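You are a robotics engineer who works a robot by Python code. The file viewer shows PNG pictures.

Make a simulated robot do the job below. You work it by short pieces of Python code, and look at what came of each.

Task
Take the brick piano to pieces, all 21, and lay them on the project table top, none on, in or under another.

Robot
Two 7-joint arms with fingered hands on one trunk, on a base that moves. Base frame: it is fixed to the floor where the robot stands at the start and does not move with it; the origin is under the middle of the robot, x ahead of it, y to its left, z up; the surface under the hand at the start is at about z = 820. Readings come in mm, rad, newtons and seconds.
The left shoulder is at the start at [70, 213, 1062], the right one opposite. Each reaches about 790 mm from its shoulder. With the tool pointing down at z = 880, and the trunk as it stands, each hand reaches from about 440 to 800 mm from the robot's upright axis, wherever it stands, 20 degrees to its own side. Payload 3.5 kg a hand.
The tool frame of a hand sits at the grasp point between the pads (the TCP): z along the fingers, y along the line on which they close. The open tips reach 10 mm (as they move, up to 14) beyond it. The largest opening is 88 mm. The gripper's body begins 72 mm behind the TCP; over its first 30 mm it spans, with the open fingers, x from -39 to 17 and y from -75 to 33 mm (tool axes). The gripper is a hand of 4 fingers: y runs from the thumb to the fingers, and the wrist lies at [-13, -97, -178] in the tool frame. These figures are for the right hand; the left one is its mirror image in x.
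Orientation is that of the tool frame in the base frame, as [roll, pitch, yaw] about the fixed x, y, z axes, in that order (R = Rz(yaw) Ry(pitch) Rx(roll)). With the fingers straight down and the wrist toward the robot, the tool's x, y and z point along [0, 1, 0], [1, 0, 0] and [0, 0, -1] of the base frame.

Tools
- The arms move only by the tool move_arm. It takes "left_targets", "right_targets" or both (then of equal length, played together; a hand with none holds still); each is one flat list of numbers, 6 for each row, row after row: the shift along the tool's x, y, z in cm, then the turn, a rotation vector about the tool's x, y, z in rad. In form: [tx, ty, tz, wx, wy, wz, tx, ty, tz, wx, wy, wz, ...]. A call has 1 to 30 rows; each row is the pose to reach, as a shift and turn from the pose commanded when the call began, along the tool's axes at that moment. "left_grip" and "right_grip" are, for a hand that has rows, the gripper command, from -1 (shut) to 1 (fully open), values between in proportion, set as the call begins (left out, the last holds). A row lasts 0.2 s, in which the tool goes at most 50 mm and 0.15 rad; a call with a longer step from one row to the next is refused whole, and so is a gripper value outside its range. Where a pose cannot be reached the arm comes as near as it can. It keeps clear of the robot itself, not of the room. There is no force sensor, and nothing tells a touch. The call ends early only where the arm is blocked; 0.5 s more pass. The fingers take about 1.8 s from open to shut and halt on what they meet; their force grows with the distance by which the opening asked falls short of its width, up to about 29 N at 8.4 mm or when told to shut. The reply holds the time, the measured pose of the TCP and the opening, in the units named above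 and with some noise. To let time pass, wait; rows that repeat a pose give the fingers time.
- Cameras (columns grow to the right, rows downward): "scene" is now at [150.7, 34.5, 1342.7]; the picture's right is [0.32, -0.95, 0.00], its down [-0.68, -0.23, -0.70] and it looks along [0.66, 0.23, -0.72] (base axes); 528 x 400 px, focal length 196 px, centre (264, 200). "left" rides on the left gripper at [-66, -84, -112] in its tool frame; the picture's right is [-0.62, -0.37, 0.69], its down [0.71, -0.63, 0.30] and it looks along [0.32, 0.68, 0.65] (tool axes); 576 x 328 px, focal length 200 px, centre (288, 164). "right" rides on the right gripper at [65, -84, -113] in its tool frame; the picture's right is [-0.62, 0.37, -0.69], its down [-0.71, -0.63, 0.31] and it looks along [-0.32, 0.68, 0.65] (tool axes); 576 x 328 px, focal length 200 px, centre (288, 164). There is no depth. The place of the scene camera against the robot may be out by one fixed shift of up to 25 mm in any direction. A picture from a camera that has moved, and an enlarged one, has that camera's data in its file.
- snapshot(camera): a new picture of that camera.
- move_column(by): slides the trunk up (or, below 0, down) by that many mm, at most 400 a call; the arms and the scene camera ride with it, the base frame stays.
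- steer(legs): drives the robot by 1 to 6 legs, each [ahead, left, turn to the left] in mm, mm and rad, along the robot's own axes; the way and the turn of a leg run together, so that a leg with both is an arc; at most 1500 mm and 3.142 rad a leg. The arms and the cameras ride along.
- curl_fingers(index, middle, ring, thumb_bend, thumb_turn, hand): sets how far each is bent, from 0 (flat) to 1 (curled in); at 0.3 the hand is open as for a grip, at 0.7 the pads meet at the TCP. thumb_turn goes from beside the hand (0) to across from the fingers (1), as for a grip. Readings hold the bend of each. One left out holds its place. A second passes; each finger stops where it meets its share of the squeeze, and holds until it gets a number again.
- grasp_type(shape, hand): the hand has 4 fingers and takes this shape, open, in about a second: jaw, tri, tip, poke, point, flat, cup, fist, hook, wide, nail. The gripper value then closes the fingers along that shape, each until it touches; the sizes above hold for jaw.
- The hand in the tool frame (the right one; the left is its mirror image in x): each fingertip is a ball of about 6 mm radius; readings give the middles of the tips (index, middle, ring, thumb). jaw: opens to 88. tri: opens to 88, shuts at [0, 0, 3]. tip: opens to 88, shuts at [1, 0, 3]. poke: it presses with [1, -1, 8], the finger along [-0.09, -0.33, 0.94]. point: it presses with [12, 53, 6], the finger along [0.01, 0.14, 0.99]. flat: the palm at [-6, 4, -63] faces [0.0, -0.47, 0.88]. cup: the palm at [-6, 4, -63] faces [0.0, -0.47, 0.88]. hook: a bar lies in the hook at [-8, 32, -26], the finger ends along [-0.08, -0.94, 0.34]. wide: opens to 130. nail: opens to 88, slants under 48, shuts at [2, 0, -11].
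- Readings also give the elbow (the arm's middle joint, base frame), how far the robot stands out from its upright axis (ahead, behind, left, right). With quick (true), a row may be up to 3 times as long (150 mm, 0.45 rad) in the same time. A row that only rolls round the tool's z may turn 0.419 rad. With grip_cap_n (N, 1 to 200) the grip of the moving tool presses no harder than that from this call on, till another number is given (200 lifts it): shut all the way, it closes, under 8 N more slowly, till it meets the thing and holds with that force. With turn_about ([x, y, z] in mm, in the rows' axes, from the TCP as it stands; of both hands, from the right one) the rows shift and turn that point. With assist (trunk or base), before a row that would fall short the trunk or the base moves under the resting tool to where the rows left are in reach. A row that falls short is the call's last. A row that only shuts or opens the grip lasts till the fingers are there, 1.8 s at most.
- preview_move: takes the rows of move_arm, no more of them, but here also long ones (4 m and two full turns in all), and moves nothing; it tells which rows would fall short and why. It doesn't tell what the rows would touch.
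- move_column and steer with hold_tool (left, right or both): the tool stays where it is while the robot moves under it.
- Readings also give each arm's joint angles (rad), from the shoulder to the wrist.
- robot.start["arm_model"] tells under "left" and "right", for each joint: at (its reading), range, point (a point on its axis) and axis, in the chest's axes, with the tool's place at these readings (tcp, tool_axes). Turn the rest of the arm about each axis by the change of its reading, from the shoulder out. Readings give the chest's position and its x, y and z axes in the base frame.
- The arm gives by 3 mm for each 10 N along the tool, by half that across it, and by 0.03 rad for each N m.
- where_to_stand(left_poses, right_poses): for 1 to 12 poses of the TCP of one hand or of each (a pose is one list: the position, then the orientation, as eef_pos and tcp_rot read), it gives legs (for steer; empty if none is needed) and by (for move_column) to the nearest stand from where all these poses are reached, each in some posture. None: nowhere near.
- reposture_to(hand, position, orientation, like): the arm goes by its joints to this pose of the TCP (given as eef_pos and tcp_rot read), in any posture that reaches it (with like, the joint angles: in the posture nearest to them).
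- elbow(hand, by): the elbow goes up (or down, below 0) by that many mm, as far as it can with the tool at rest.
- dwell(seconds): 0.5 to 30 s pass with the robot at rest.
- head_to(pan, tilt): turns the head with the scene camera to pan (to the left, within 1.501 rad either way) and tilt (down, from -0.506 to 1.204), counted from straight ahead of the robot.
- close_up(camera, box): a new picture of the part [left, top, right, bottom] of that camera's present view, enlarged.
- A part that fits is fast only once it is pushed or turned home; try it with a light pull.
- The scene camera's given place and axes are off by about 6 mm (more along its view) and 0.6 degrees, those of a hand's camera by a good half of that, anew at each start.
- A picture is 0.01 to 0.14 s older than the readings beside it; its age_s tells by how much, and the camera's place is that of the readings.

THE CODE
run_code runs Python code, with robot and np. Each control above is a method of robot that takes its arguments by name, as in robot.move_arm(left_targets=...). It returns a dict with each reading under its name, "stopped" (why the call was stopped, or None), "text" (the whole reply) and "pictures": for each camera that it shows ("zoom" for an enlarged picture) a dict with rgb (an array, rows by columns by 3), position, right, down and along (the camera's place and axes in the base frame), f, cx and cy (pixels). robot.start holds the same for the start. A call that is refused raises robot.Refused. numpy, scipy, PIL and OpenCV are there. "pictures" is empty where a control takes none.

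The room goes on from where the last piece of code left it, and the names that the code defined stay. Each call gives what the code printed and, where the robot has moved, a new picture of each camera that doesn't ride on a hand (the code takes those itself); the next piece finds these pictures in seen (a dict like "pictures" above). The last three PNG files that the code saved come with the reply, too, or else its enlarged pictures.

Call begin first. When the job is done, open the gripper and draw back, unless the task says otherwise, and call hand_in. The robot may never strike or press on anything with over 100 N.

Request:
begin()

```text
The code runs in /workdir/runs/start0.
time_s: 0.0
left_eef_pos: [413.9, 380.2, 1064.1]
left_tcp_rot: [-3.141, 0.002, 1.571]
left_opening: 87.5
left_shape: jaw
left_bend: [0.3, 0.3, 0.3, 0.3, 0.97]
left_fingertips: [[-4.6, 50.1, 2.5], [9.7, 49.8, 3.7], [22.9, 49.8, -0.2], [-0.2, -50.4, 0.6]]
left_joint angles: [2.836, -0.18, -1.11, 2.011, -1.011, -0.412, -0.236]
left_elbow: [172.1, 186.9, 1339.6]
right_eef_pos: [561.2, 23.5, 1050.1]
right_tcp_rot: [-3.138, 0.001, 1.571]
right_opening: 87.5
right_shape: jaw
right_bend: [0.3, 0.3, 0.3, 0.3, 0.97]
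right_fingertips: [[4.6, 48.5, 2.9], [-7.9, 49.8, 3.4], [-22.8, 49.8, -0.1], [-0.7, -50.1, 0.7]]
right_joint angles: [2.452, -0.079, 1.009, 1.29, 1.066, -0.38, -0.173]
right_elbow: [267.7, -163.4, 1278.0]
trunk travel left (down, up): [-625.0, 215.0]
robot x, y, heading: [2.4, 0.9, 0.001]
stands out: [626.0, 265.0, 437.0, 272.0]
chest position: [4.2, 2.1, 1062.0]
chest axes: [[1.0, 0.0, -0.0027], [0.0, 1.0, -0.001], [0.0027, 0.001, 1.0]]
head pan, tilt: [0.328, 0.796]
at 0 s; pictures: scene
```

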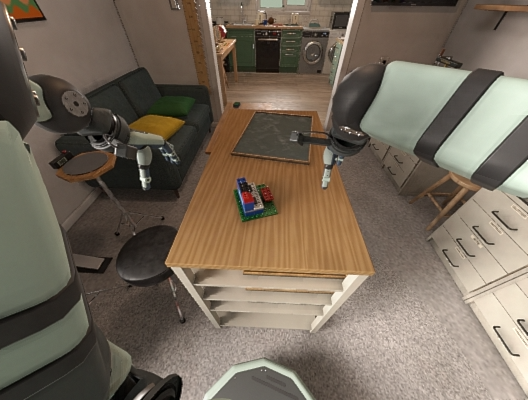

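```python
from PIL import Image
import json
print({k:v for k,v in robot.start.items() if k not in('pictures','text')})
r=robot.close_up(camera='scene',box=[216,165,304,232])
print(r['text'])
z=r['pictures']['zoom']
print({k:v for k,v in z.items() if k!='rgb'}, z['rgb'].shape)
Image.fromarray(z['rgb']).save('a.png')
for c in ('left','right'):
    r=robot.snapshot(camera=c)
    p=r['pictures'][c]
    print({k:v for k,v in p.items() if k!='rgb'})
    Image.fromarray(p['rgb']).save(c+'.png')
```

```text
{'stopped': None, 'time_s': 0.0, 'left_eef_pos': [413.9, 380.2, 1064.1], 'left_tcp_rot': [-3.141, 0.002, 1.571], 'left_opening': 87.5, 'left_shape': 'jaw', 'left_bend': [0.3, 0.3, 0.3, 0.3, 0.97], 'left_fingertips': [[-4.6, 50.1, 2.5], [9.7, 49.8, 3.7], [22.9, 49.8, -0.2], [-0.2, -50.4, 0.6]], 'left_joint angles': [2.836, -0.18, -1.11, 2.011, -1.011, -0.412, -0.236], 'left_elbow': [172.1, 186.9, 1339.6], 'right_eef_pos': [561.2, 23.5, 1050.1], 'right_tcp_rot': [-3.138, 0.001, 1.571], 'right_opening': 87.5, 'right_shape': 'jaw', 'right_bend': [0.3, 0.3, 0.3, 0.3, 0.97], 'right_fingertips': [[4.6, 48.5, 2.9], [-7.9, 49.8, 3.4], [-22.8, 49.8, -0.1], [-0.7, -50.1, 0.7]], 'right_joint angles': [2.452, -0.079, 1.009, 1.29, 1.066, -0.38, -0.173], 'right_elbow': [267.7, -163.4, 1278.0], 'trunk travel left (down, up)': [-625.0, 215.0], 'robot x, y, heading': [2.4, 0.9, 0.001], 'stands out': [626.0, 265.0, 437.0, 272.0], 'chest position': [4.2, 2.1, 1062.0], 'chest axes': [[1.0, 0.0, -0.0027], [0.0, 1.0, -0.001], [0.0027, 0.001, 1.0]], 'head pan, tilt': [0.328, 0.796], 'arm_model': {'left': {'at': [2.83564, -0.17925, -1.10985, 2.01027, -1.01055, -0.41207, -0.23527], 'range': [[-1.15192, 2.96706], [-0.40143, 2.56563], [-2.56563, 2.56563], [0.03491, 2.51327], [-1.46608, 1.46608], [-2.00713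, 2.00713], [-3.00197, 3.00197]], 'point': [[67.1, 144.3, 0.5], [67.1, 211.8, 0.6], [93.1, 195.9, 83.7], [167.4, 184.4, 278.2], [247.9, 384.2, 218.6], [310.5, 390.9, 183.0], [343.8, 391.0, 139.2]], 'axis': [[0.0, -1.0, -0.001], [-0.9544, -0.0003, 0.2985], [-0.2938, 0.1792, -0.9389], [-0.8311, 0.4374, 0.3435], [0.4667, 0.2127, 0.8584], [0.1855, -0.9726, 0.1401], [-0.6054, -0.0008, 0.7959]], 'slides': [False, False, False, False, False, False, False], 'tcp': [408.1, 378.5, 5.6], 'tool_axes': [[0.0, 1.0, 0.001], [1.0, 0.0, 0.0045], [0.0045, 0.001, -1.0]]}, 'right': {'at': [2.45271, -0.07802, 1.00897, 1.28927, 1.06709, -0.37996, -0.17261], 'range': [[-1.15192, 2.96706], [-0.40143, 2.56563], [-2.56563, 2.56563], [0.03491, 2.51327], [-1.46608, 1.46608], [-2.00713, 2.00713], [-3.00197, 3.00197]], 'point': [[67.1, -146.5, 0.2], [67.1, -214.0, 0.1], [123.0, -207.2, 68.4], [264.2, -166.8, 216.6], [396.5, 13.0, 206.1], [458.2, 8.4, 168.6], [491.5, 8.5, 124.8]], 'axis': [[0.0, -1.0, -0.001], [0.7737, 0.0007, -0.6335], [0.6316, 0.0771, 0.7715], [-0.6811, 0.5306, 0.5045], [-0.5038, 0.1604, -0.8488], [-0.1366, -0.985, -0.1051], [0.6053, 0.001, -0.796]], 'slides': [False, False, False, False, False, False, False], 'tcp': [555.8, 21.2, -8.8], 'tool_axes': [[-0.0001, 1.0, 0.0012], [1.0, 0.0001, 0.0043], [0.0043, 0.0012, -1.0]]}}}
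5.97 times; it has an f, cx and cy of its own
{'position': array([ 150.7,   34.5, 1342.7]), 'right': array([ 3.226e-01, -9.465e-01,  1.000e-04]), 'down': array([-0.6782, -0.2313, -0.6975]), 'along': array([ 0.6602,  0.225 , -0.7166]), 'f': 1171.2, 'cx': 287.9, 'cy': 209.0, 'age_s': 0.015} (400, 528, 3)
{'position': array([ 330.5,  315. , 1176. ]), 'right': array([-0.3696, -0.6199, -0.6923]), 'down': array([-0.6295,  0.7149, -0.3042]), 'along': array([ 0.6835,  0.3234, -0.6545]), 'f': 200.3, 'cx': 288.0, 'cy': 164.0, 'age_s': 0.032}
{'position': array([ 477.7,   88.4, 1162.6]), 'right': array([ 0.3683, -0.6191,  0.6935]), 'down': array([-0.631 , -0.7144, -0.3026]), 'along': array([ 0.6827, -0.3262, -0.6538]), 'f': 200.3, 'cx': 288.0, 'cy': 164.0, 'age_s': 0.045}
at 0 s; pictures: a.png, left.png, right.png
```

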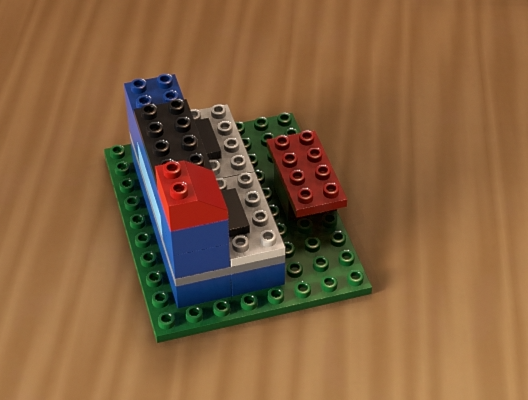

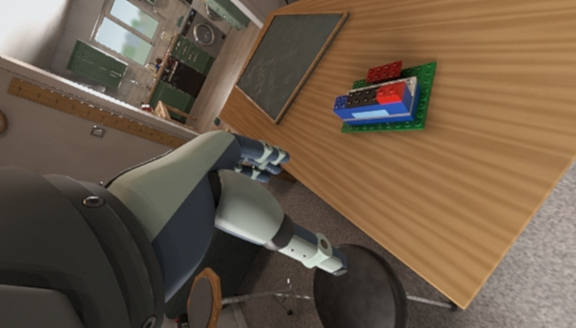

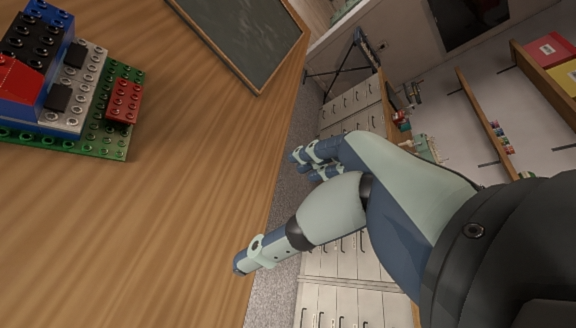

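```python
import pickle
def zoom(cam,box,fn):
    r=robot.close_up(camera=cam,box=box)
    z=r['pictures']['zoom']
    Image.fromarray(z['rgb']).save(fn)
    return z
zs=zoom('scene',[216,165,304,232],'a.png')
zl=zoom('left',[310,50,460,140],'b.png')
zr=zoom('right',[0,0,230,170],'c.png')
print(zl['rgb'].shape,zr['rgb'].shape)
```

```text
(328, 576, 3) (328, 576, 3)
at 0 s; pictures: a.png, b.png, c.png
```

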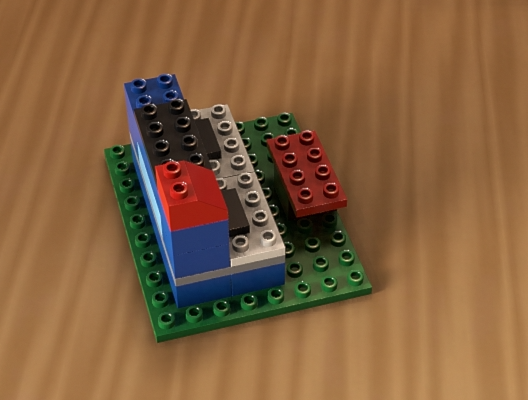

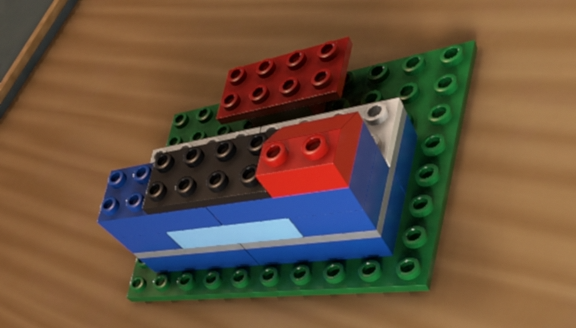

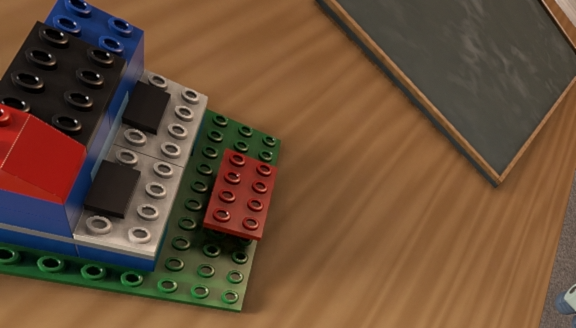

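```python
from scipy.spatial.transform import Rotation as Rot
import cv2, time
np.set_printoptions(precision=2,suppress=True,linewidth=160)
def ray(p,u,v):
    d=np.array(p['along'])+np.array(p['right'])*(u-p['cx'])/p['f']+np.array(p['down'])*(v-p['cy'])/p['f']
    return np.array(p['position'],float),d/np.linalg.norm(d)
def onz(p,u,v,z):
    o,d=ray(p,u,v); return o+d*(z-o[2])/d[2]
def proj(p,X):
    X=np.asarray(X,float)-p['position']
    w=X@p['along']
    return np.stack([p['cx']+p['f']*(X@p['right'])/w,p['cy']+p['f']*(X@p['down'])/w],-1)
def tri(*obs):
    A=np.zeros((3,3));b=np.zeros(3);rs=[]
    for p,u,v in obs:
        o,d=ray(p,u,v);M=np.eye(3)-np.outer(d,d);A+=M;b+=M@o;rs.append((o,M))
    X=np.linalg.solve(A,b)
    return X,[round(float(np.linalg.norm(M@(X-o))),1) for o,M in rs]
print(tri((zs,372,289),(zl,475,41),(zr,243,309)))
print(tri((zs,156,337),(zl,429,290)))
print(tri((zs,104,149),(zl,127,297)))
print(tri((zs,293,112),(zr,282,139)))
print('red',tri((zs,173,167),(zl,274,152)),tri((zs,179,188),(zl,315,146)))
print('bench',tri((zs,346,201),(zl,350,39),(zr,260,238)))
for uv in [(380,272),(167,262),(229,109),(316,111)]:
    print(onz(robot.start['pictures']['scene'],*uv,820))
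```

```text
(array([590.82, 136.9 , 816.34]), [5.1, 0.5, 5.4])
(array([516.58, 239.74, 811.86]), [1.9, 1.9])
(array([651.87, 335.25, 810.69]), [1.6, 1.6])
(array([704.06, 224.12, 838.43]), [5.7, 5.7])
red (array([568.03, 243.49, 899.04]), [1.1, 1.1]) (array([553.47, 233.94, 899.48]), [1.2, 1.2])
bench (array([627.98, 166.1 , 843.8 ]), [5.6, 0.5, 5.2])
[ 474.29 -190.96  820.  ]
[310.45 380.26 820.  ]
[1370.27  700.83  820.  ]
[1526.56  137.77  820.  ]
at 0 s; pictures: none, as the robot has not moved
```

```python
rs=[robot.dwell(seconds=0.5) for i in range(6)]
for r in rs: print(r['left_eef_pos'],r['left_tcp_rot'],r['right_eef_pos'],r['right_tcp_rot'],r['robot x, y, heading'],r['chest position'])
print(rs[-1]['text'])
z=zoom('scene',[150,90,400,290],'a.png')
p=robot.start['pictures']['scene']
for uv in [(232,153),(310,163),(254,112),(312,115)]:
    print(onz(p,*uv,820))
print([m for m in dir(robot) if not m.startswith('_')])
```

```text
[414.4, 379.9, 1064.2] [-3.141, 0.002, 1.571] [560.8, 23.1, 1050.4] [-3.138, 0.001, 1.571] [2.4, 0.9, 0.001] [4.2, 2.1, 1062.0]
[413.6, 380.4, 1064.2] [-3.141, 0.002, 1.571] [560.8, 23.1, 1050.4] [-3.138, 0.001, 1.571] [2.4, 0.9, 0.001] [4.2, 2.1, 1062.0]
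[413.7, 380.4, 1064.3] [-3.141, 0.002, 1.571] [560.8, 23.1, 1050.4] [-3.138, 0.001, 1.571] [2.4, 0.9, 0.001] [4.2, 2.1, 1062.0]
[413.7, 380.4, 1064.3] [-3.141, 0.002, 1.571] [560.8, 23.1, 1050.4] [-3.138, 0.001, 1.571] [2.4, 0.9, 0.001] [4.2, 2.1, 1062.0]
[413.7, 380.4, 1064.3] [-3.141, 0.002, 1.571] [560.8, 23.1, 1050.4] [-3.138, 0.001, 1.571] [2.4, 0.9, 0.001] [4.2, 2.1, 1062.0]
[413.7, 380.4, 1064.3] [-3.141, 0.002, 1.571] [560.8, 23.1, 1050.4] [-3.138, 0.001, 1.571] [2.4, 0.9, 0.001] [4.2, 2.1, 1062.0]
time_s: 3.1
left_eef_pos: [413.7, 380.4, 1064.3]
left_tcp_rot: [-3.141, 0.002, 1.571]
left_opening: 87.5
left_shape: jaw
left_bend: [0.3, 0.3, 0.3, 0.3, 0.97]
left_fingertips: [[-4.6, 50.1, 2.5], [9.7, 49.8, 3.7], [22.9, 49.8, -0.2], [-0.2, -50.4, 0.6]]
left_joint angles: [2.836, -0.178, -1.11, 2.009, -1.011, -0.414, -0.234]
left_elbow: [172.1, 186.9, 1339.6]
right_eef_pos: [560.8, 23.1, 1050.4]
right_tcp_rot: [-3.138, 0.001, 1.571]
right_opening: 87.5
right_shape: jaw
right_bend: [0.3, 0.3, 0.3, 0.3, 0.97]
right_fingertips: [[4.6, 48.5, 2.9], [-7.9, 49.8, 3.4], [-22.8, 49.8, -0.1], [-0.7, -50.1, 0.7]]
right_joint angles: [2.454, -0.077, 1.009, 1.29, 1.068, -0.382, -0.175]
right_elbow: [269.9, -163.7, 1277.8]
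trunk travel left (down, up): [-625.0, 215.0]
robot x, y, heading: [2.4, 0.9, 0.001]
stands out: [625.0, 265.0, 437.0, 272.0]
chest position: [4.2, 2.1, 1062.0]
chest axes: [[1.0, 0.0, -0.0027], [0.0, 1.0, -0.0011], [0.0027, 0.0011, 1.0]]
head pan, tilt: [0.328, 0.796]
[883.15 448.05 820.  ]
[922.4   76.23 820.  ]
[1377.89  522.54  820.  ]
[1453.6   152.62  820.  ]
['Refused', 'start']
at 3 s; pictures: scene, a.png
```

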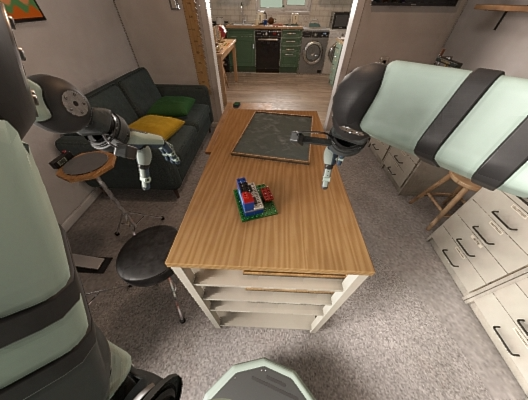

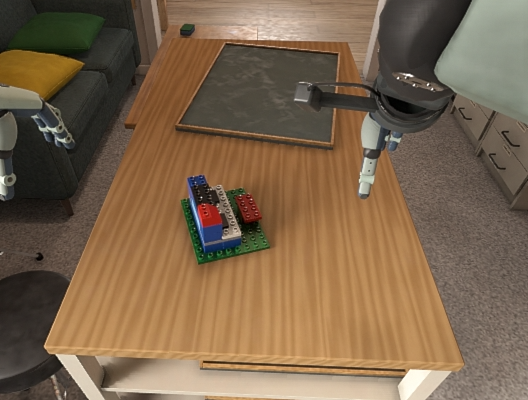

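```python
S={}
def upd(r):
    S.update({k:v for k,v in r.items() if k not in('pictures',)})
    if r.get('stopped'): print('STOPPED:',r['stopped'])
    return r
upd(rs[-1])
def pose(h):
    return np.array(S[h+'_eef_pos'],float),Rot.from_euler('xyz',S[h+'_tcp_rot']).as_matrix()
def rpy(R): return [float(x) for x in Rot.from_matrix(R).as_euler('xyz')]
def Rdown(ydeg,tilt=0,roll=0):
    # tool y heading ydeg in base; tilt>0: fingers lean toward +y (wrist goes back/low); roll about tool y
    a=np.radians(ydeg); y=np.array([np.cos(a),np.sin(a),0]); z=np.array([0,0,-1.]); x=np.cross(y,z)
    R=np.stack([x,y,z],1)
    return R@Rot.from_euler('y',np.radians(roll)).as_matrix()@Rot.from_euler('x',-np.radians(tilt)).as_matrix()
def mkrows(h,wps,step=30,astep=0.12):
    p0,R0=pose(h); rows=[]; pp,Rp=p0,R0
    for p,R in wps:
        p=np.array(p,float); R=Rp if R is None else R
        w=Rot.from_matrix(Rp.T@R).as_rotvec()
        n=max(1,int(np.ceil(np.linalg.norm(p-pp)/step)),int(np.ceil(np.linalg.norm(w)/astep)))
        for i in range(1,n+1):
            pi=pp+(p-pp)*i/n; Ri=Rp@Rot.from_rotvec(w*i/n).as_matrix()
            rows.append(np.r_[R0.T@(pi-p0)/10,Rot.from_matrix(R0.T@Ri).as_rotvec()])
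        pp,Rp=p,R
    return rows
def flat(rows): return [float(x) for r in rows for x in r]
def extra(r):
    L=[l for l in r['text'].split('\n') if not any(l.startswith(k) for k in ('time_s','left_','right_','trunk travel','robot x','stands out','chest ','head pan'))]
    if L: print('  >>',' | '.join(L))
def go(h,p,R=None,step=30,astep=0.12,grip=None,via=(),**kw):
    wps=list(via)+[(p,R)]
    rows=mkrows(h,wps,step,astep)
    if len(rows)>30: raise Exception('too many rows %d'%len(rows))
    a={h+'_targets':flat(rows)}
    if grip is not None: a[h+'_grip']=float(grip)
    r=upd(robot.move_arm(**a,**kw)); extra(r)
    e=pose(h)[0]-np.array(p)
    if np.linalg.norm(e)>2.0: print('  err',h,e)
    return r
def prev(h,p,R=None,via=()):
    rows=mkrows(h,list(via)+[(p,R)],50,0.15)[:30]
    r=robot.preview_move(**{h+'_targets':flat(rows)}); print(r['text']); return r
def st():
    for h in('left','right'):
        print(h,S[h+'_eef_pos'],S[h+'_tcp_rot'],'open',S[h+'_opening'],S[h+'_shape'],'q',S[h+'_joint angles'],'elbow',S[h+'_elbow'])
    print('base',S['robot x, y, heading'],'chest',S['chest position'])
def snap(c,fn=None):
    p=robot.snapshot(camera=c)['pictures'][c]
    if fn: Image.fromarray(p['rgb']).save(fn)
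    return p
print(onz(p,148,255,600),onz(p,181,255,600),onz(p,262,360,300))
r=upd(robot.steer(legs=[[35,40,0.28]])); extra(r); st()
r=upd(robot.head_to(pan=0.0,tilt=0.85))
```

```text
[378.15 620.53 600.  ] [422.33 490.92 600.  ] [234.94  71.83 300.  ]
left [320.5, 526.7, 1065.0] [-3.141, 0.002, 1.854] open 87.5 jaw q [2.836, -0.178, -1.11, 2.009, -1.011, -0.415, -0.234] elbow [145.1, 271.2, 1338.0]
right [561.4, 224.0, 1049.6] [-3.14, 0.001, 1.856] open 87.5 jaw q [2.452, -0.079, 1.007, 1.288, 1.066, -0.382, -0.175] elbow [329.9, -39.6, 1279.7]
base [31.4, 46.4, 0.281] chest [30.9, 45.4, 1062.2]
at 6 s; pictures: scene
```

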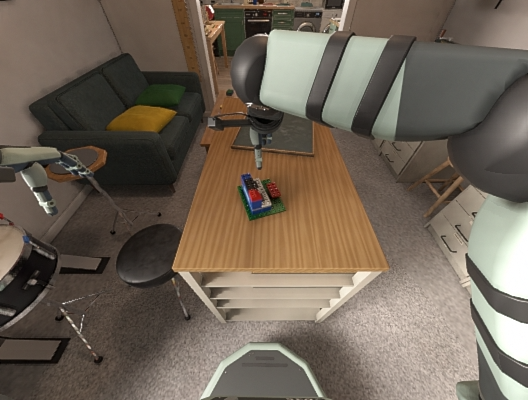

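```python
CAM={'right':(np.array([65,-84,-113.]),np.array([-0.32,0.68,0.65])),'left':(np.array([-66,-84,-112.]),np.array([0.32,0.68,0.65]))}
def lookpose(h,X,R,d):
    c,a=CAM[h]; a=a/np.linalg.norm(a)
    return np.array(X,float)-R@(c+a*d)
C=np.array([618,235,850.])
for yd in (70,100,125):
    R=Rdown(yd); p=lookpose('right',C,R,260); print(yd,p); prev('right',p,R)
for yd in (-20,-55,-75):
    R=Rdown(yd); p=lookpose('left',C,R,260); print(yd,p); prev('left',p,R)
```

```text
70 [568.27 153.14 907.08]
every row is in reach
right fingertips at the last pose, as now bent (base frame): [[580.0, 199.0, 906.0], [593.0, 195.0, 905.0], [606.0, 190.0, 908.0], [550.0, 104.0, 907.0]]
100 [615.86 139.24 907.08]
every row is in reach
right fingertips at the last pose, as now bent (base frame): [[602.0, 184.0, 906.0], [615.0, 188.0, 905.0], [629.0, 190.0, 908.0], [623.0, 87.0, 907.0]]
125 [656.53 147.31 907.08]
right hand would fall short: row 13 (row 13: the arm is stretched; short by 10.0 mm and 0.105 rad; no clear posture reaches the last pose from here; it does with the base 100.0 mm ahead and 0.0 to the left; it does with the tool turned by [0.297, -0.436, 0.0] rad about the base axes; with assist the robot looks for a place from which the rows are in reach)
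right fingertips at the last pose, as now bent (base frame): [[624.0, 182.0, 906.0], [634.0, 191.0, 905.0], [646.0, 199.0, 908.0], [684.0, 104.0, 907.0]]
-20 [523.67 250.46 908.08]
every row is in reach
left fingertips at the last pose, as now bent (base frame): [[566.0, 226.0, 906.0], [571.0, 239.0, 905.0], [576.0, 252.0, 908.0], [474.0, 265.0, 907.0]]
-55 [549.6  301.77 908.08]
every row is in reach
left fingertips at the last pose, as now bent (base frame): [[571.0, 256.0, 906.0], [583.0, 263.0, 905.0], [595.0, 271.0, 908.0], [519.0, 340.0, 907.0]]
-75 [576.56 321.14 908.08]
every row is in reach
left fingertips at the last pose, as now bent (base frame): [[582.0, 270.0, 906.0], [596.0, 272.0, 905.0], [609.0, 276.0, 908.0], [561.0, 367.0, 907.0]]
at 6 s; pictures: scene
```

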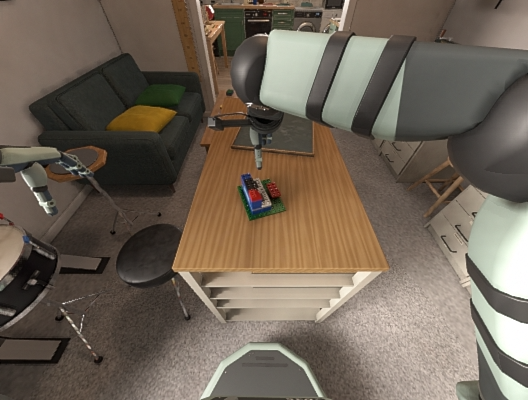

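```python
def upright(p,X=None,half=None,size=(900,700),f=None):
    # re-project picture p into a level (no roll) virtual camera aimed at X
    o=np.array(p['position']); al=(np.array(X)-o) if X is not None else np.array(p['along']); d=np.linalg.norm(al); al=al/d
    rt=np.cross(al,[0,0,1.]); rt/=np.linalg.norm(rt); dn=np.cross(al,rt)
    if f is None: f=size[0]/2*d/half
    K=np.array([[p['f'],0,p['cx']],[0,p['f'],p['cy']],[0,0,1]]); Rp=np.stack([p['right'],p['down'],p['along']])
    K2=np.array([[f,0,size[0]/2],[0,f,size[1]/2],[0,0,1]]); R2=np.stack([rt,dn,al])
    H=K2@R2@np.linalg.inv(Rp)@np.linalg.inv(K)
    im=cv2.warpPerspective(p['rgb'],H,size,flags=cv2.INTER_CUBIC)
    return dict(rgb=im,position=o,right=rt,down=dn,along=al,f=f,cx=size[0]/2,cy=size[1]/2)
def zoomat(cam,X,half):
    p=snap(cam); H,W=p['rgb'].shape[:2]
    u,v=proj(p,X); d=(np.array(X)-p['position'])@p['along']; r=half*p['f']/d
    ru,rv=r*W/H,r
    box=[max(0,u-ru),max(0,v-rv),min(W,u+ru),min(H,v+rv)]
    return robot.close_up(camera=cam,box=[int(round(b)) for b in box])['pictures']['zoom']
def look(cam,X,half,fn,size=(800,640),gain=1.0):
    z=zoomat(cam,X,half)
    q=upright(z,X,half*1.15,size) if cam!='scene' else z
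    im=q['rgb']
    if gain!=1: im=(255*(im/255.)**(1/gain)).astype('uint8')
    Image.fromarray(im).save(fn); q['raw']=z
    return q
R=Rdown(100); go('right',[640,80,950],R,step=40)
v1=look('right',C,110,'a.png',gain=1.3)
st()
```

```text
>> right joints allow a turn about the tool's z of: [2.618, -0.698]
  err right [ 0.  -2.6  0.5]
left [320.5, 526.2, 1065.8] [-3.141, 0.002, 1.854] open 87.5 jaw q [2.838, -0.178, -1.11, 2.011, -1.011, -0.415, -0.236] elbow [138.5, 270.5, 1336.8]
right [640.0, 77.4, 950.5] [-3.139, -0.002, -2.968] open 87.5 jaw q [2.147, 0.38, 0.656, 1.105, 0.222, -1.073, -1.6] elbow [417.5, -162.3, 1197.1]
base [31.4, 46.4, 0.281] chest [32.3, 45.7, 1061.2]
at 10 s; pictures: scene, a.png
```

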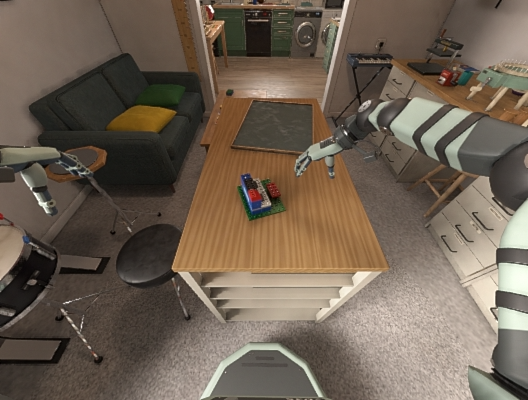

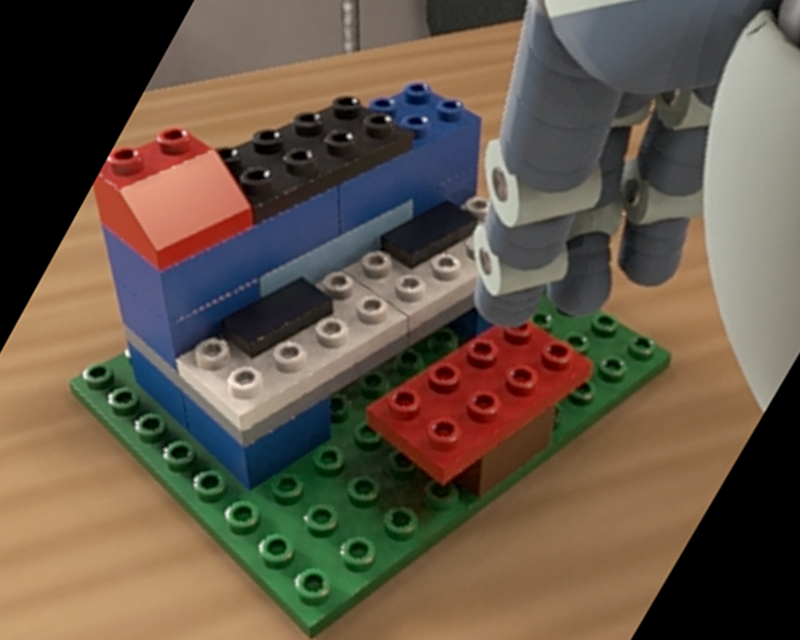

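```python
R=Rdown(-35); go('left',[520,370,960],R,step=40)
v2=look('left',C,100,'a.png',gain=1.3)
v1b=look('right',[590,190,850],45,'b.png',gain=1.4)
v2b=look('left',[550,230,850],50,'c.png',gain=1.4)
st()
```

```text
>> left joints allow a turn about the tool's z of: [0.698, -0.349]
  err left [ 0.4 -2.  -1.1]
left [520.4, 368.0, 958.9] [3.141, 0.006, 0.963] open 87.5 jaw q [2.4, -0.134, -0.559, 1.499, -1.136, -0.3, -0.4] elbow [250.5, 304.5, 1262.0]
right [640.0, 77.5, 950.3] [-3.139, -0.002, -2.97] open 87.5 jaw q [2.15, 0.382, 0.658, 1.112, 0.223, -1.068, -1.6] elbow [419.4, -164.8, 1195.8]
base [31.4, 46.4, 0.281] chest [33.1, 45.9, 1062.9]
at 12 s; pictures: scene, a.png, b.png, c.png
```

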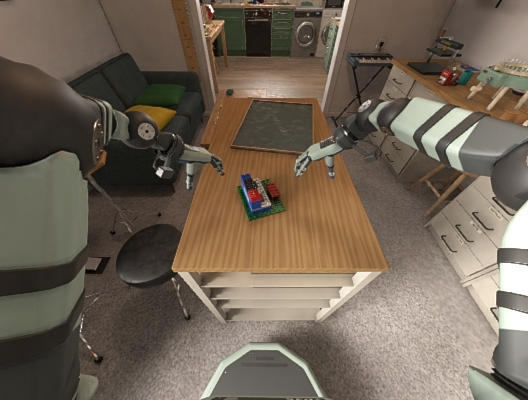

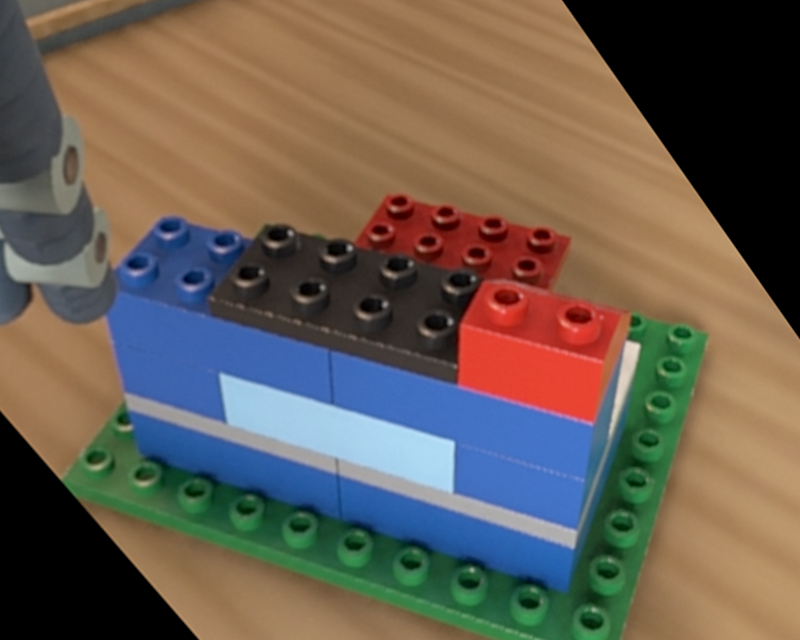

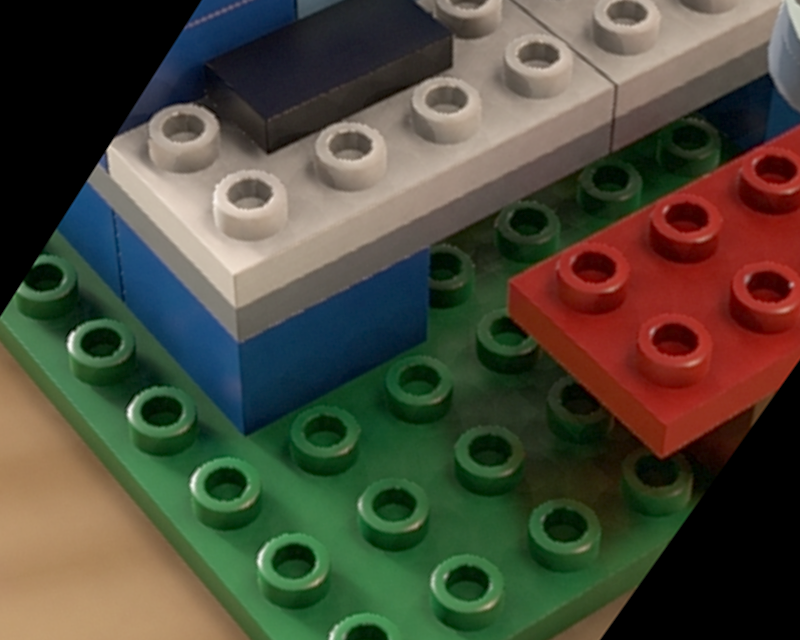

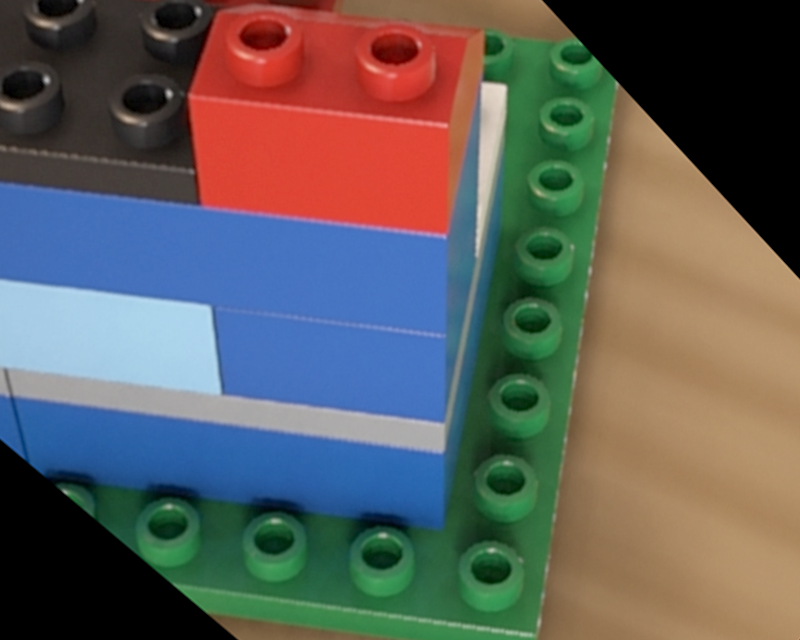

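```python
from scipy.optimize import least_squares
# (a,b,level in plates above baseplate top, u,v)
o1=[(.5,.5,0,96,374),(.5,1.5,0,122,397),(.5,2.5,0,150,424),(.5,3.5,0,179,452),(.5,4.5,0,209,482),(.5,5.5,0,241,513),(.5,6.5,0,276,546),(.5,7.5,0,312,582),
(1.5,7.5,0,357,549),(2.5,7.5,0,400,519),(8.5,7.5,0,611,365),(9.5,7.5,0,641,346),(9.5,6.5,0,604,323),(1.5,1.5,13,124,155),(2.5,1.5,13,174,136),
(4.5,1.5,11,268,138),(5.5,1.5,11,309,120),(6.5,1.5,11,346,103),(3.5,2.5,11,257,176),(4.5,2.5,11,299,157),(6.5,2.5,11,379,120),(8.5,1.5,10,418,90),(8.5,2.5,10,451,105),
(1.5,4.5,5,245,377),(2.5,4.5,5,289,352),(1.5,3.5,5,212,348),(4.5,4.5,5,372,305),(6.5,4.5,5,446,263),(3.5,6.5,4,404,399),(3.5,7.5,4,444,429),(6.5,7.5,4,557,351)]
o2=[(9.5,.5,0,96,457),(8.5,.5,0,145,472),(7.5,.5,0,195,489),(5.5,.5,0,300,524),(3.5,.5,0,411,561),(1.5,.5,0,529,599),(.5,.5,0,592,618),(.5,1.5,0,607,569),(.5,3.5,0,637,480),(.5,7.5,0,681,333),
(1.5,1.5,13,580,316),(2.5,1.5,13,506,297),(3.5,1.5,11,437,323),(4.5,1.5,11,373,306),(5.5,1.5,11,310,289),(6.5,1.5,11,250,273),(6.5,2.5,11,279,234),(4.5,2.5,11,399,266),(8.5,1.5,10,137,264),(8.5,2.5,10,171,226),(7.5,1.5,10,193,279),
(3.5,7.5,4,542,235),(6.5,7.5,4,399,202),(3.5,6.5,4,526,266)]
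def mpt(m,a,b,z,s=16.0):
    th=m[3]; ea=np.array([np.cos(th),np.sin(th),0]); eb=np.array([np.sin(th),-np.cos(th),0])
    return np.array([m[0],m[1],m[2]+z])+s*(a*ea+b*eb)
for v,o in((v1,o1),(v2,o2)):
    def f(x): return np.concatenate([proj(v,mpt(x,a,b,l*x[4]))-[u,w] for a,b,l,u,w in o])
    s=least_squares(f,[516,240,825,0.61,6.4]); print(s.x,np.degrees(s.x[3]),np.abs(s.fun).max(),s.fun.std())
def f(x): return np.concatenate([proj(v,mpt(x,a,b,l*x[4],x[5]))-[u,w] for v,o in((v1,o1),(v2,o2)) for a,b,l,u,w in o])
s=least_squares(f,[516,240,825,0.61,6.4,16]); print(s.x,np.degrees(s.x[3]),np.abs(s.fun).max(),s.fun.std())
```

```text
[508.16 247.76 827.37   0.63   6.41] 36.01124478427967 3.4642190491953784 1.113379331883582
[511.51 240.04 824.75   0.64   6.38] 36.526055955539974 2.869528611383828 0.950465355714472
[509.2  243.18 830.62   0.64   6.27  15.7 ] 36.39757381800433 4.542539244467463 1.9124077817259817
at 12 s; pictures: none, as the robot has not moved
```

```python
# parts: name -> (a0,a1,b0,b1,l0,l1, studs?)
PARTS={'base':(0,10,0,8,-1,0,1),'brown':(4,6,6,8,0,3,1),'bench':(3,7,6,8,3,4,1),
'b1n':(1,5,1,3,0,3,1),'b1f':(5,9,1,3,0,3,1),'legn':(1,3,3,5,0,3,1),'legf':(7,9,3,5,0,3,1),
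'gn':(1,5,1,5,3,4,1),'gf':(5,9,1,5,3,4,1),'wn':(1,5,3,5,4,5,1),'wf':(5,9,3,5,4,5,1),
'tn':(2,4,3,4,5,6,0),'tf':(6,8,3,4,5,6,0),'b2n':(1,3,1,3,4,7,1),'lb':(3,7,1,3,4,7,1),'b2f':(7,9,1,3,4,7,1),
'b3n':(1,5,1,3,7,10,1),'b3f':(5,9,1,3,7,10,1),'blk':(3,7,1,3,10,11,1),'red':(1,3,1,3,10,13,1)}
SH=3.4
def studs(parts):
    top={}
    for n,(a0,a1,b0,b1,l0,l1,s) in parts.items():
        for a in range(a0,a1):
            for b in range(b0,b1):
                if not s or (n=='red' and b==2): continue
                if any(q[0]<=a<q[1] and q[2]<=b<q[3] and q[4]==l1 for q in parts.values()): continue
                top[(a,b,l1)]=1
    return [(a+.5,b+.5,l) for a,b,l in top]
def mloc(m,X):
    th=m[3]; d=np.array(X)-np.array(m[:3])
    return np.array([d[0]*np.cos(th)+d[1]*np.sin(th),d[0]*np.sin(th)-d[1]*np.cos(th),d[2]])
def visible(m,parts,p,a,b,l):
    o=mloc(m,p['position'])
    for da,db in((0,0),(4,0),(-4,0),(0,4),(0,-4)):
        x=np.array([a*16+da,b*16+db,l*6.4+SH]); d=o-x
        for (a0,a1,b0,b1,l0,l1,s) in parts.values():
            lo=np.array([a0*16,b0*16,l0*6.4]);hi=np.array([a1*16,b1*16,l1*6.4])
            t0=(lo-x)/d;t1=(hi-x)/d
            tn=np.minimum(t0,t1).max();tf=np.maximum(t0,t1).min()
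            if tn<tf and tf>0: return False
    return True
RES=5
g=np.arange(-6*RES,6*RES+1)/RES; rr=np.hypot(*np.meshgrid(g,g))
TPL=np.zeros_like(rr); ring=(rr>3.1)&(rr<4.5); hole=rr<2.7; out=(rr>5)&(rr<5.8)
TPL[ring]=1/ring.sum(); TPL[hole]=-.75/hole.sum(); TPL[out]=-.25/out.sum(); TPL=TPL.astype('float32')
def rect(p,Xc,th,half,res=RES):
    g=np.arange(-half*res,half*res+1)/res; A,B=np.meshgrid(g,g,indexing='ij')
    ea=np.array([np.cos(th),np.sin(th),0]); eb=np.array([np.sin(th),-np.cos(th),0])
    X=Xc-A[...,None]*ea+B[...,None]*eb   # up = +a, right = +b
    uv=proj(p,X).astype('float32')
    ok=(uv[...,0]>0)&(uv[...,1]>0)&(uv[...,0]<p['rgb'].shape[1]-1)&(uv[...,1]<p['rgb'].shape[0]-1)
    return cv2.remap(p['rgb'],uv[...,0]-.5,uv[...,1]-.5,cv2.INTER_LINEAR),X,ok
def findstuds(p,m,parts,srch=7,loc=1.6):
    # m[2] is baseplate top
    L=[]
    for a,b,l in studs(parts):
        if not visible(m,parts,p,a,b,l): continue
        im,X,ok=rect(p,mpt(m,a,b,l*6.4+SH),m[3],6+srch)
        if ok.mean()<0.98: continue
        gI=np.log(im.astype('float32').max(2)+12)
        sc=cv2.matchTemplate(gI,TPL,cv2.TM_CCOEFF_NORMED)
        L.append((a,b,l,sc,X[6*RES:-6*RES,6*RES:-6*RES]))
    if not L: return []
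    tot=sum(cv2.GaussianBlur(x[3],(0,0),2) for x in L); i0,j0=np.unravel_index(tot.argmax(),tot.shape)
    res=[];k=int(loc*RES)
    for a,b,l,sc,X in L:
        i1,j1=max(0,i0-k),max(0,j0-k); sub=sc[i1:i0+k+1,j1:j0+k+1]; i,j=np.unravel_index(sub.argmax(),sub.shape)
        if sub[i,j]>0.42 and 0<i<sub.shape[0]-1 and 0<j<sub.shape[1]-1:
            u,v=proj(p,X[i1+i,j1+j]); res.append((a,b,l,u,v,sub[i,j]))
    return res
def drawobs(p,obs,fn,sc=2):
    im=cv2.resize(p['rgb'],None,fx=sc,fy=sc,interpolation=cv2.INTER_CUBIC)
    for o in obs: cv2.circle(im,(int(o[3]*sc),int(o[4]*sc)),2,(255,255,0),-1)
    Image.fromarray(im).save(fn)
M0={'right':np.array([508.16,247.76,824,np.radians(36)]),'left':np.array([511.5,240,821.4,np.radians(36.5)])}
ob=findstuds(v1['raw'],M0['right'],PARTS); print(len(ob)); drawobs(v1['raw'],ob,'a.png')
ob=findstuds(v2['raw'],M0['left'],PARTS); print(len(ob)); drawobs(v2['raw'],ob,'b.png')
```

```text
43
37
at 12 s; pictures: a.png, b.png
```

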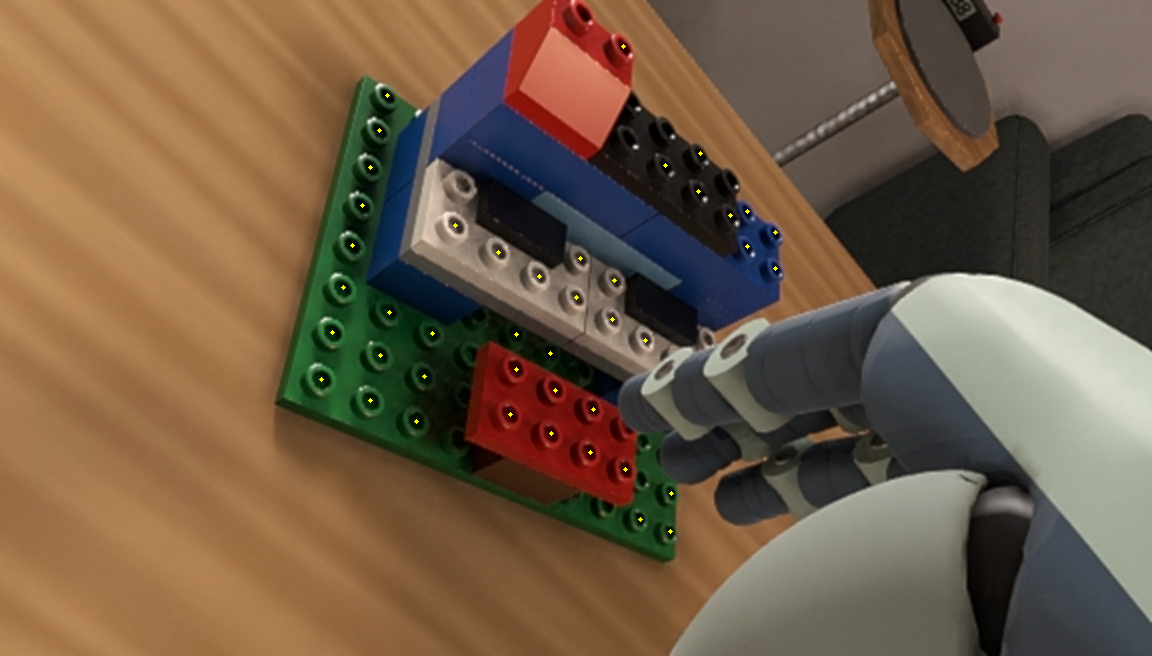

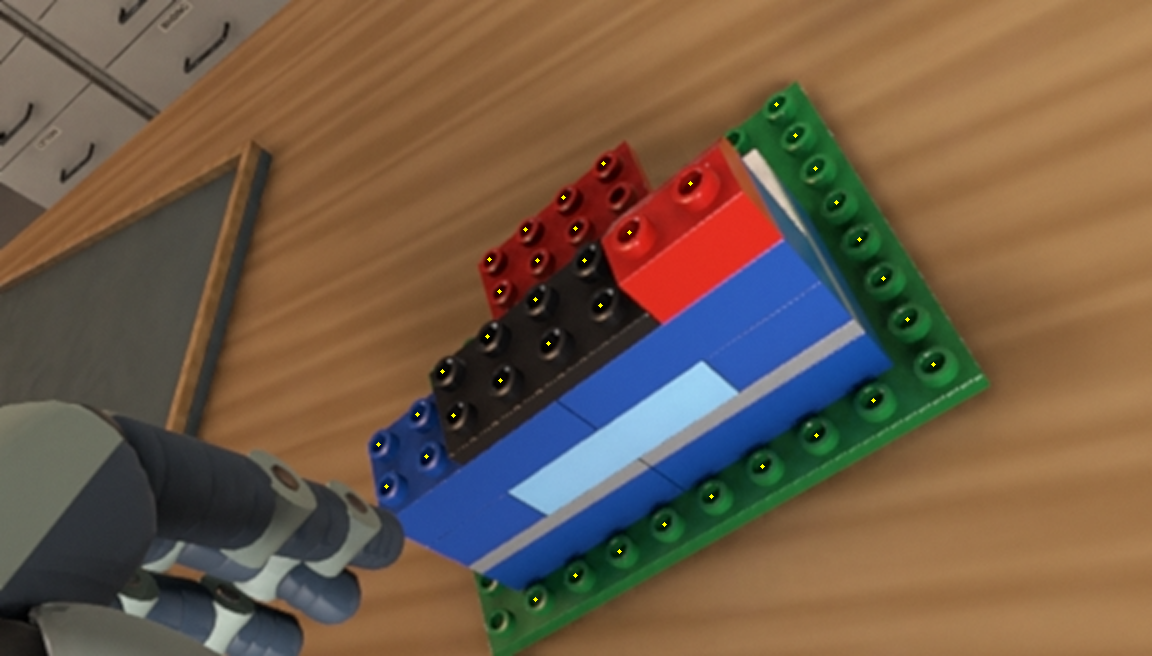

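```python
VIEWS=[]
def addview(h,X=None,half=105):
    X=C if X is None else X
    z=zoomat(h,X,half); ob=findstuds(z,M0[h],PARTS); VIEWS.append(dict(h=h,p=z,ob=ob,pose=pose(h))); print(h,len(ob),pose(h)[0])
    return z
addview('right'); addview('left')
go('left',[420,480,1020],Rdown(0),step=45)
for yd,tl,ro,d,off in [(70,0,0,330,-50),(40,-15,0,300,-50),(10,0,0,340,-50),(10,-20,15,290,-50),(50,15,-15,330,-50),(90,-20,0,280,-50)]:
    R=Rdown(yd,tl,ro); p=lookpose('right',C,R,d)+R[:,0]*off
    p[2]=max(p[2],950)
    go('right',p,R,step=45); addview('right')
```

```text
right 42 [640.   77.5 950.3]
left 36 [520.4 368.  958.9]
  >> left joints allow a turn about the tool's z of: [1.222, -0.175]
  err left [-2.7  0.6  1. ]
  >> right joints allow a turn about the tool's z of: [2.094, -1.92]
right 42 [577.1  98.3 952.8]
  >> right joints allow a turn about the tool's z of: [0.873, -1.396]
right 39 [557.4 159.6 961.4]
  >> right joints allow a turn about the tool's z of: [0.349, -3.665]
right 40 [471.5 204.9 959.6]
  >> right joints allow a turn about the tool's z of: [0.873, -1.92]
  err right [ 1.17 -1.97 -0.65]
right 33 [547.7 170.  951.2]
  >> right joints allow a turn about the tool's z of: [1.571, -2.618]
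right 41 [506.  114.9 950.9]
  >> right joints allow a turn about the tool's z of: [1.396, 0.0]
right 47 [642.9 158.9 953.7]
at 25 s; pictures: scene, 054_zoom.png, 057_zoom.png, 060_zoom.png
```

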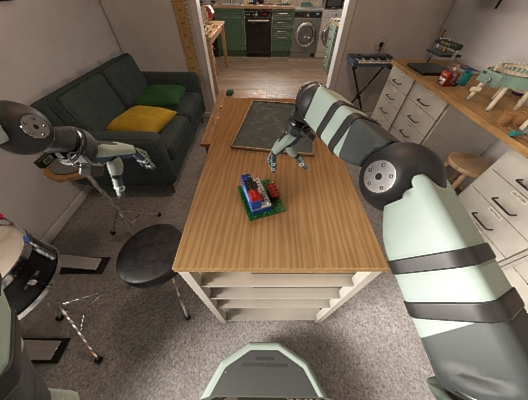

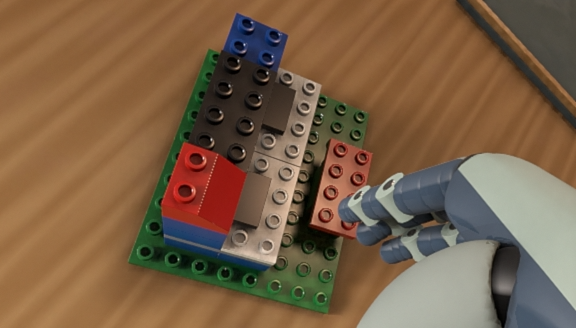

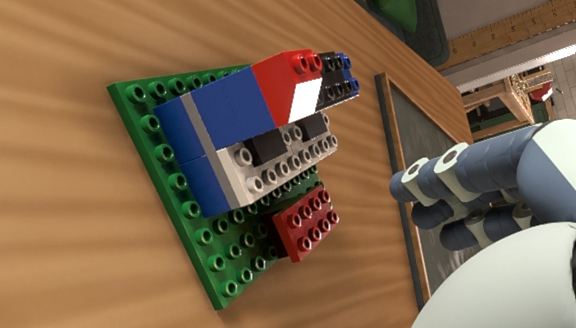

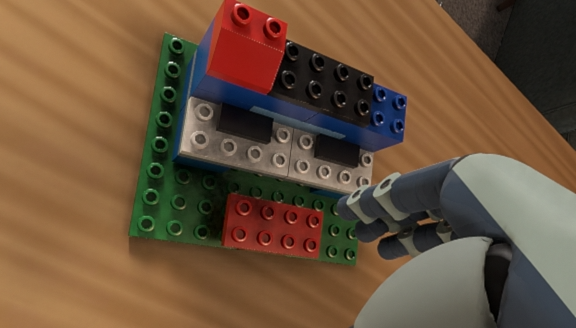

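```python
go('right',[600,20,1000],Rdown(60),step=45)
for yd,tl,ro,d,off in [(-50,0,0,330,50),(-15,-15,0,300,50),(20,0,0,340,50),(20,-20,-15,290,50),(-15,15,15,330,50),(-55,-20,0,280,50)]:
    R=Rdown(yd,tl,ro); p=lookpose('left',C,R,d)+R[:,0]*off
    p[2]=max(p[2],950)
    go('left',p,R,step=45); addview('left')
CAL={'right':np.zeros(6),'left':np.zeros(6)}
def corr(p,c):
    Rc=np.stack([p['right'],p['down'],p['along']],1)
    Rn=Rc@Rot.from_rotvec(c[3:]).as_matrix()
    q=dict(p); q['position']=np.array(p['position'])+Rc@c[:3]; q['right'],q['down'],q['along']=Rn.T
    return q
def resid(x,views):
    m=x[:4]; out=[]
    for k,v in enumerate(views):
        c=x[4:10] if v['h']=='right' else x[10:16]
        e=x[16+6*k:22+6*k]
        q=corr(v['p'],c+e); o=np.array(v['ob'])
        X=np.array([mpt(m,a,b,l*6.4+SH) for a,b,l in o[:,:3]])
        out.append(((proj(q,X)-o[:,3:5])/0.7).ravel()); out.append(e/np.array([.5,.5,.5,.002,.002,.002]))
    out.append(x[4:16]/np.tile([4,4,4,.008,.008,.008],2))
    return np.concatenate(out)
x0=np.r_[510,244,823,np.radians(36.2),np.zeros(12+6*len(VIEWS))]
s=least_squares(resid,x0,args=(VIEWS,),loss='soft_l1',x_scale='jac')
print(s.x[:4],np.degrees(s.x[3])); print(s.x[4:7],s.x[7:10]*1000); print(s.x[10:13],s.x[13:16]*1000); print(np.median(np.abs(s.fun)))
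print(s.x[16:].reshape(-1,6)*[1,1,1,1000,1000,1000])
cov=np.linalg.inv(s.jac.T@s.jac); print(np.sqrt(np.diag(cov))[:16])
Image.fromarray(VIEWS[-1]['p']['rgb']).save('a.png')
```

```text
>> right joints allow a turn about the tool's z of: [2.269, -1.92]
  err right [ 1.4 -1.7 -1.1]
  >> left joints allow a turn about the tool's z of: [0.349, -0.524]
left 32 [534.2 351.6 954.5]
  >> left joints allow a turn about the tool's z of: [1.047, -0.524]
left 42 [530.4 278.8 963.2]
  >> left joints allow a turn about the tool's z of: [4.014, -0.175]
  err left [ 0.24 -0.66 -2.22]
left 45 [476.3 189.6 958.2]
  >> left joints allow a turn about the tool's z of: [1.745, -0.873]
  err left [-1.1 -0.9  1.5]
left 37 [523.4 254.2 954. ]
  >> left joints allow a turn about the tool's z of: [2.618, -0.698]
left 26 [457.7 272.5 949.7]
  >> left joints allow a turn about the tool's z of: [0.175, -1.222]
  err left [ 1.99  0.18 -0.38]
left 38 [597.1 312.9 953.3]
[509.74 244.76 827.55   0.63] 35.986458433752404
[ 0.33 -1.19 -3.2 ] [-7.01  3.86  1.25]
[-3.04  0.86 -4.04] [ 2.1  -5.64  6.95]
0.2507246500855689
[[-0.24  0.15 -0.01 -0.21 -0.42 -0.17]
 [-0.13  0.16 -0.35 -0.44  0.28  0.5 ]
 [ 0.08  0.32  0.2  -2.3   0.39  0.08]
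 [ 0.04  0.22  0.15 -0.8  -0.61 -0.55]
 [-0.66  0.36 -0.08 -1.33 -0.18 -0.79]
 [ 0.03 -0.52  0.36  0.75  0.34  0.39]
 [ 0.17 -0.12 -0.1   1.24  0.24 -0.03]
 [ 0.42 -0.96 -1.32  2.21  0.44  1.28]
 [-0.49 -0.06  0.99 -1.27 -0.81 -0.43]
 [ 0.68  1.11  0.21 -0.74 -1.33  0.42]
 [-0.1  -0.55 -0.2   1.48 -0.21 -0.44]
 [ 0.09 -0.06 -0.06  0.57  0.46  0.97]
 [-0.17 -0.25 -0.47 -0.03  1.1   0.08]
 [ 0.21  0.12  0.2   0.64  0.08 -0.71]]
[0.41 0.47 0.8  0.   0.67 0.69 0.68 0.   0.   0.   0.68 0.64 0.74 0.   0.   0.  ]
at 40 s; pictures: scene, a.png
```

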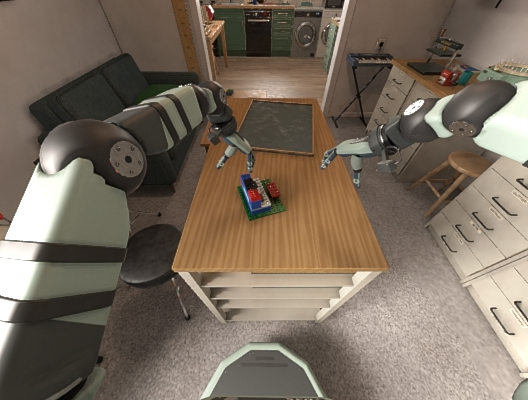

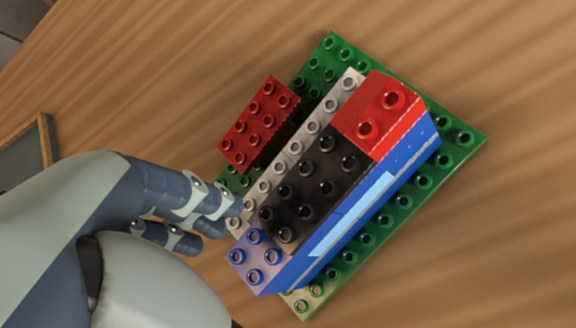

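```python
CAL['right']=s.x[4:10].copy(); CAL['left']=s.x[10:16].copy(); M=s.x[:4].copy(); CALX=s.x.copy()
CAL['scene']=np.zeros(6)
def snap(c,fn=None):
    p=corr(robot.snapshot(camera=c)['pictures'][c],CAL[c])
    if fn: Image.fromarray(p['rgb']).save(fn)
    return p
def zoomat(cam,X,half):
    p=snap(cam); H,W=p['rgb'].shape[:2]
    u,v=proj(p,X); d=(np.array(X)-p['position'])@p['along']; r=half*p['f']/d
    ru,rv=r*W/H,r
    box=[max(0,u-ru),max(0,v-rv),min(W,u+ru),min(H,v+rv)]
    return corr(robot.close_up(camera=cam,box=[int(round(b)) for b in box])['pictures']['zoom'],CAL[cam])
def tips(h):
    p,R=pose(h); return np.array([p+R@np.array(t) for t in S[h+'_fingertips']])
def grip(h,g,**kw):
    r=upd(robot.move_arm(**{h+'_targets':[0.]*6,h+'_grip':float(g)},**kw)); extra(r); return r
def shape(h,s):
    r=upd(robot.grasp_type(shape=s,hand=h)); extra(r); return r
def fing(h): print(h,S[h+'_shape'],'open',S[h+'_opening'],'bend',S[h+'_bend'],'tips',S[h+'_fingertips'])
go('left',[480,380,990],Rdown(-30),step=45)
go('right',[560,80,980],Rdown(100),step=45)
ims=[]
for sh in ('jaw','tri','tip','nail'):
    shape('right',sh); grip('right',-0.27); fing('right')
    z=zoomat('right',pose('right')[0],45); im=z['rgb'].copy()
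    for t in tips('right'):
        u,v=proj(z,t); cv2.circle(im,(int(u),int(v)),int(6*z['f']/((t-z['position'])@z['along'])),(255,255,0),1)
    z2=zoomat('scene',pose('right')[0]+[0,-20,40],90)
    ims.append(np.hstack([im,cv2.resize(z2['rgb'],(433,328))]))
Image.fromarray(np.vstack(ims)).save('a.png')
```

```text
>> left joints allow a turn about the tool's z of: [3.491, -2.269]
  >> right joints allow a turn about the tool's z of: [2.793, -2.793]
  err right [-1.5 -0.1  1.4]
  >> right joints allow a turn about the tool's z of: [2.793, -2.793]
right jaw open 33.4 bend [0.56, 0.56, 0.55, 0.54, 1.0] tips [[4.9, 21.7, 2.8], [-8.8, 21.9, 3.2], [-22.8, 22.8, 0.4], [0.7, -22.0, 1.4]]
  >> right joints allow a turn about the tool's z of: [2.793, -2.793]
right tri open 31.6 bend [0.56, 0.56, 0.95, 0.56, 1.0] tips [[6.6, 21.7, 3.0], [-7.0, 20.8, 3.2], [-21.2, -5.5, -46.7], [0.1, -22.6, 1.9]]
  >> right joints allow a turn about the tool's z of: [2.793, -2.793]
right tip open 31.5 bend [0.56, 0.93, 0.95, 0.56, 1.0] tips [[0.1, 21.0, 3.6], [-7.0, -3.4, -39.8], [-21.5, -6.1, -45.9], [0.2, -23.3, 1.9]]
  >> right joints allow a turn about the tool's z of: [2.793, -2.793]
right nail open 31.6 bend [0.65, 0.93, 0.95, 0.46, 1.0] tips [[0.4, 21.3, -9.8], [-7.4, -3.4, -39.5], [-21.5, -6.4, -46.9], [1.0, -21.8, -11.2]]
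at 54 s; pictures: scene, a.png
```

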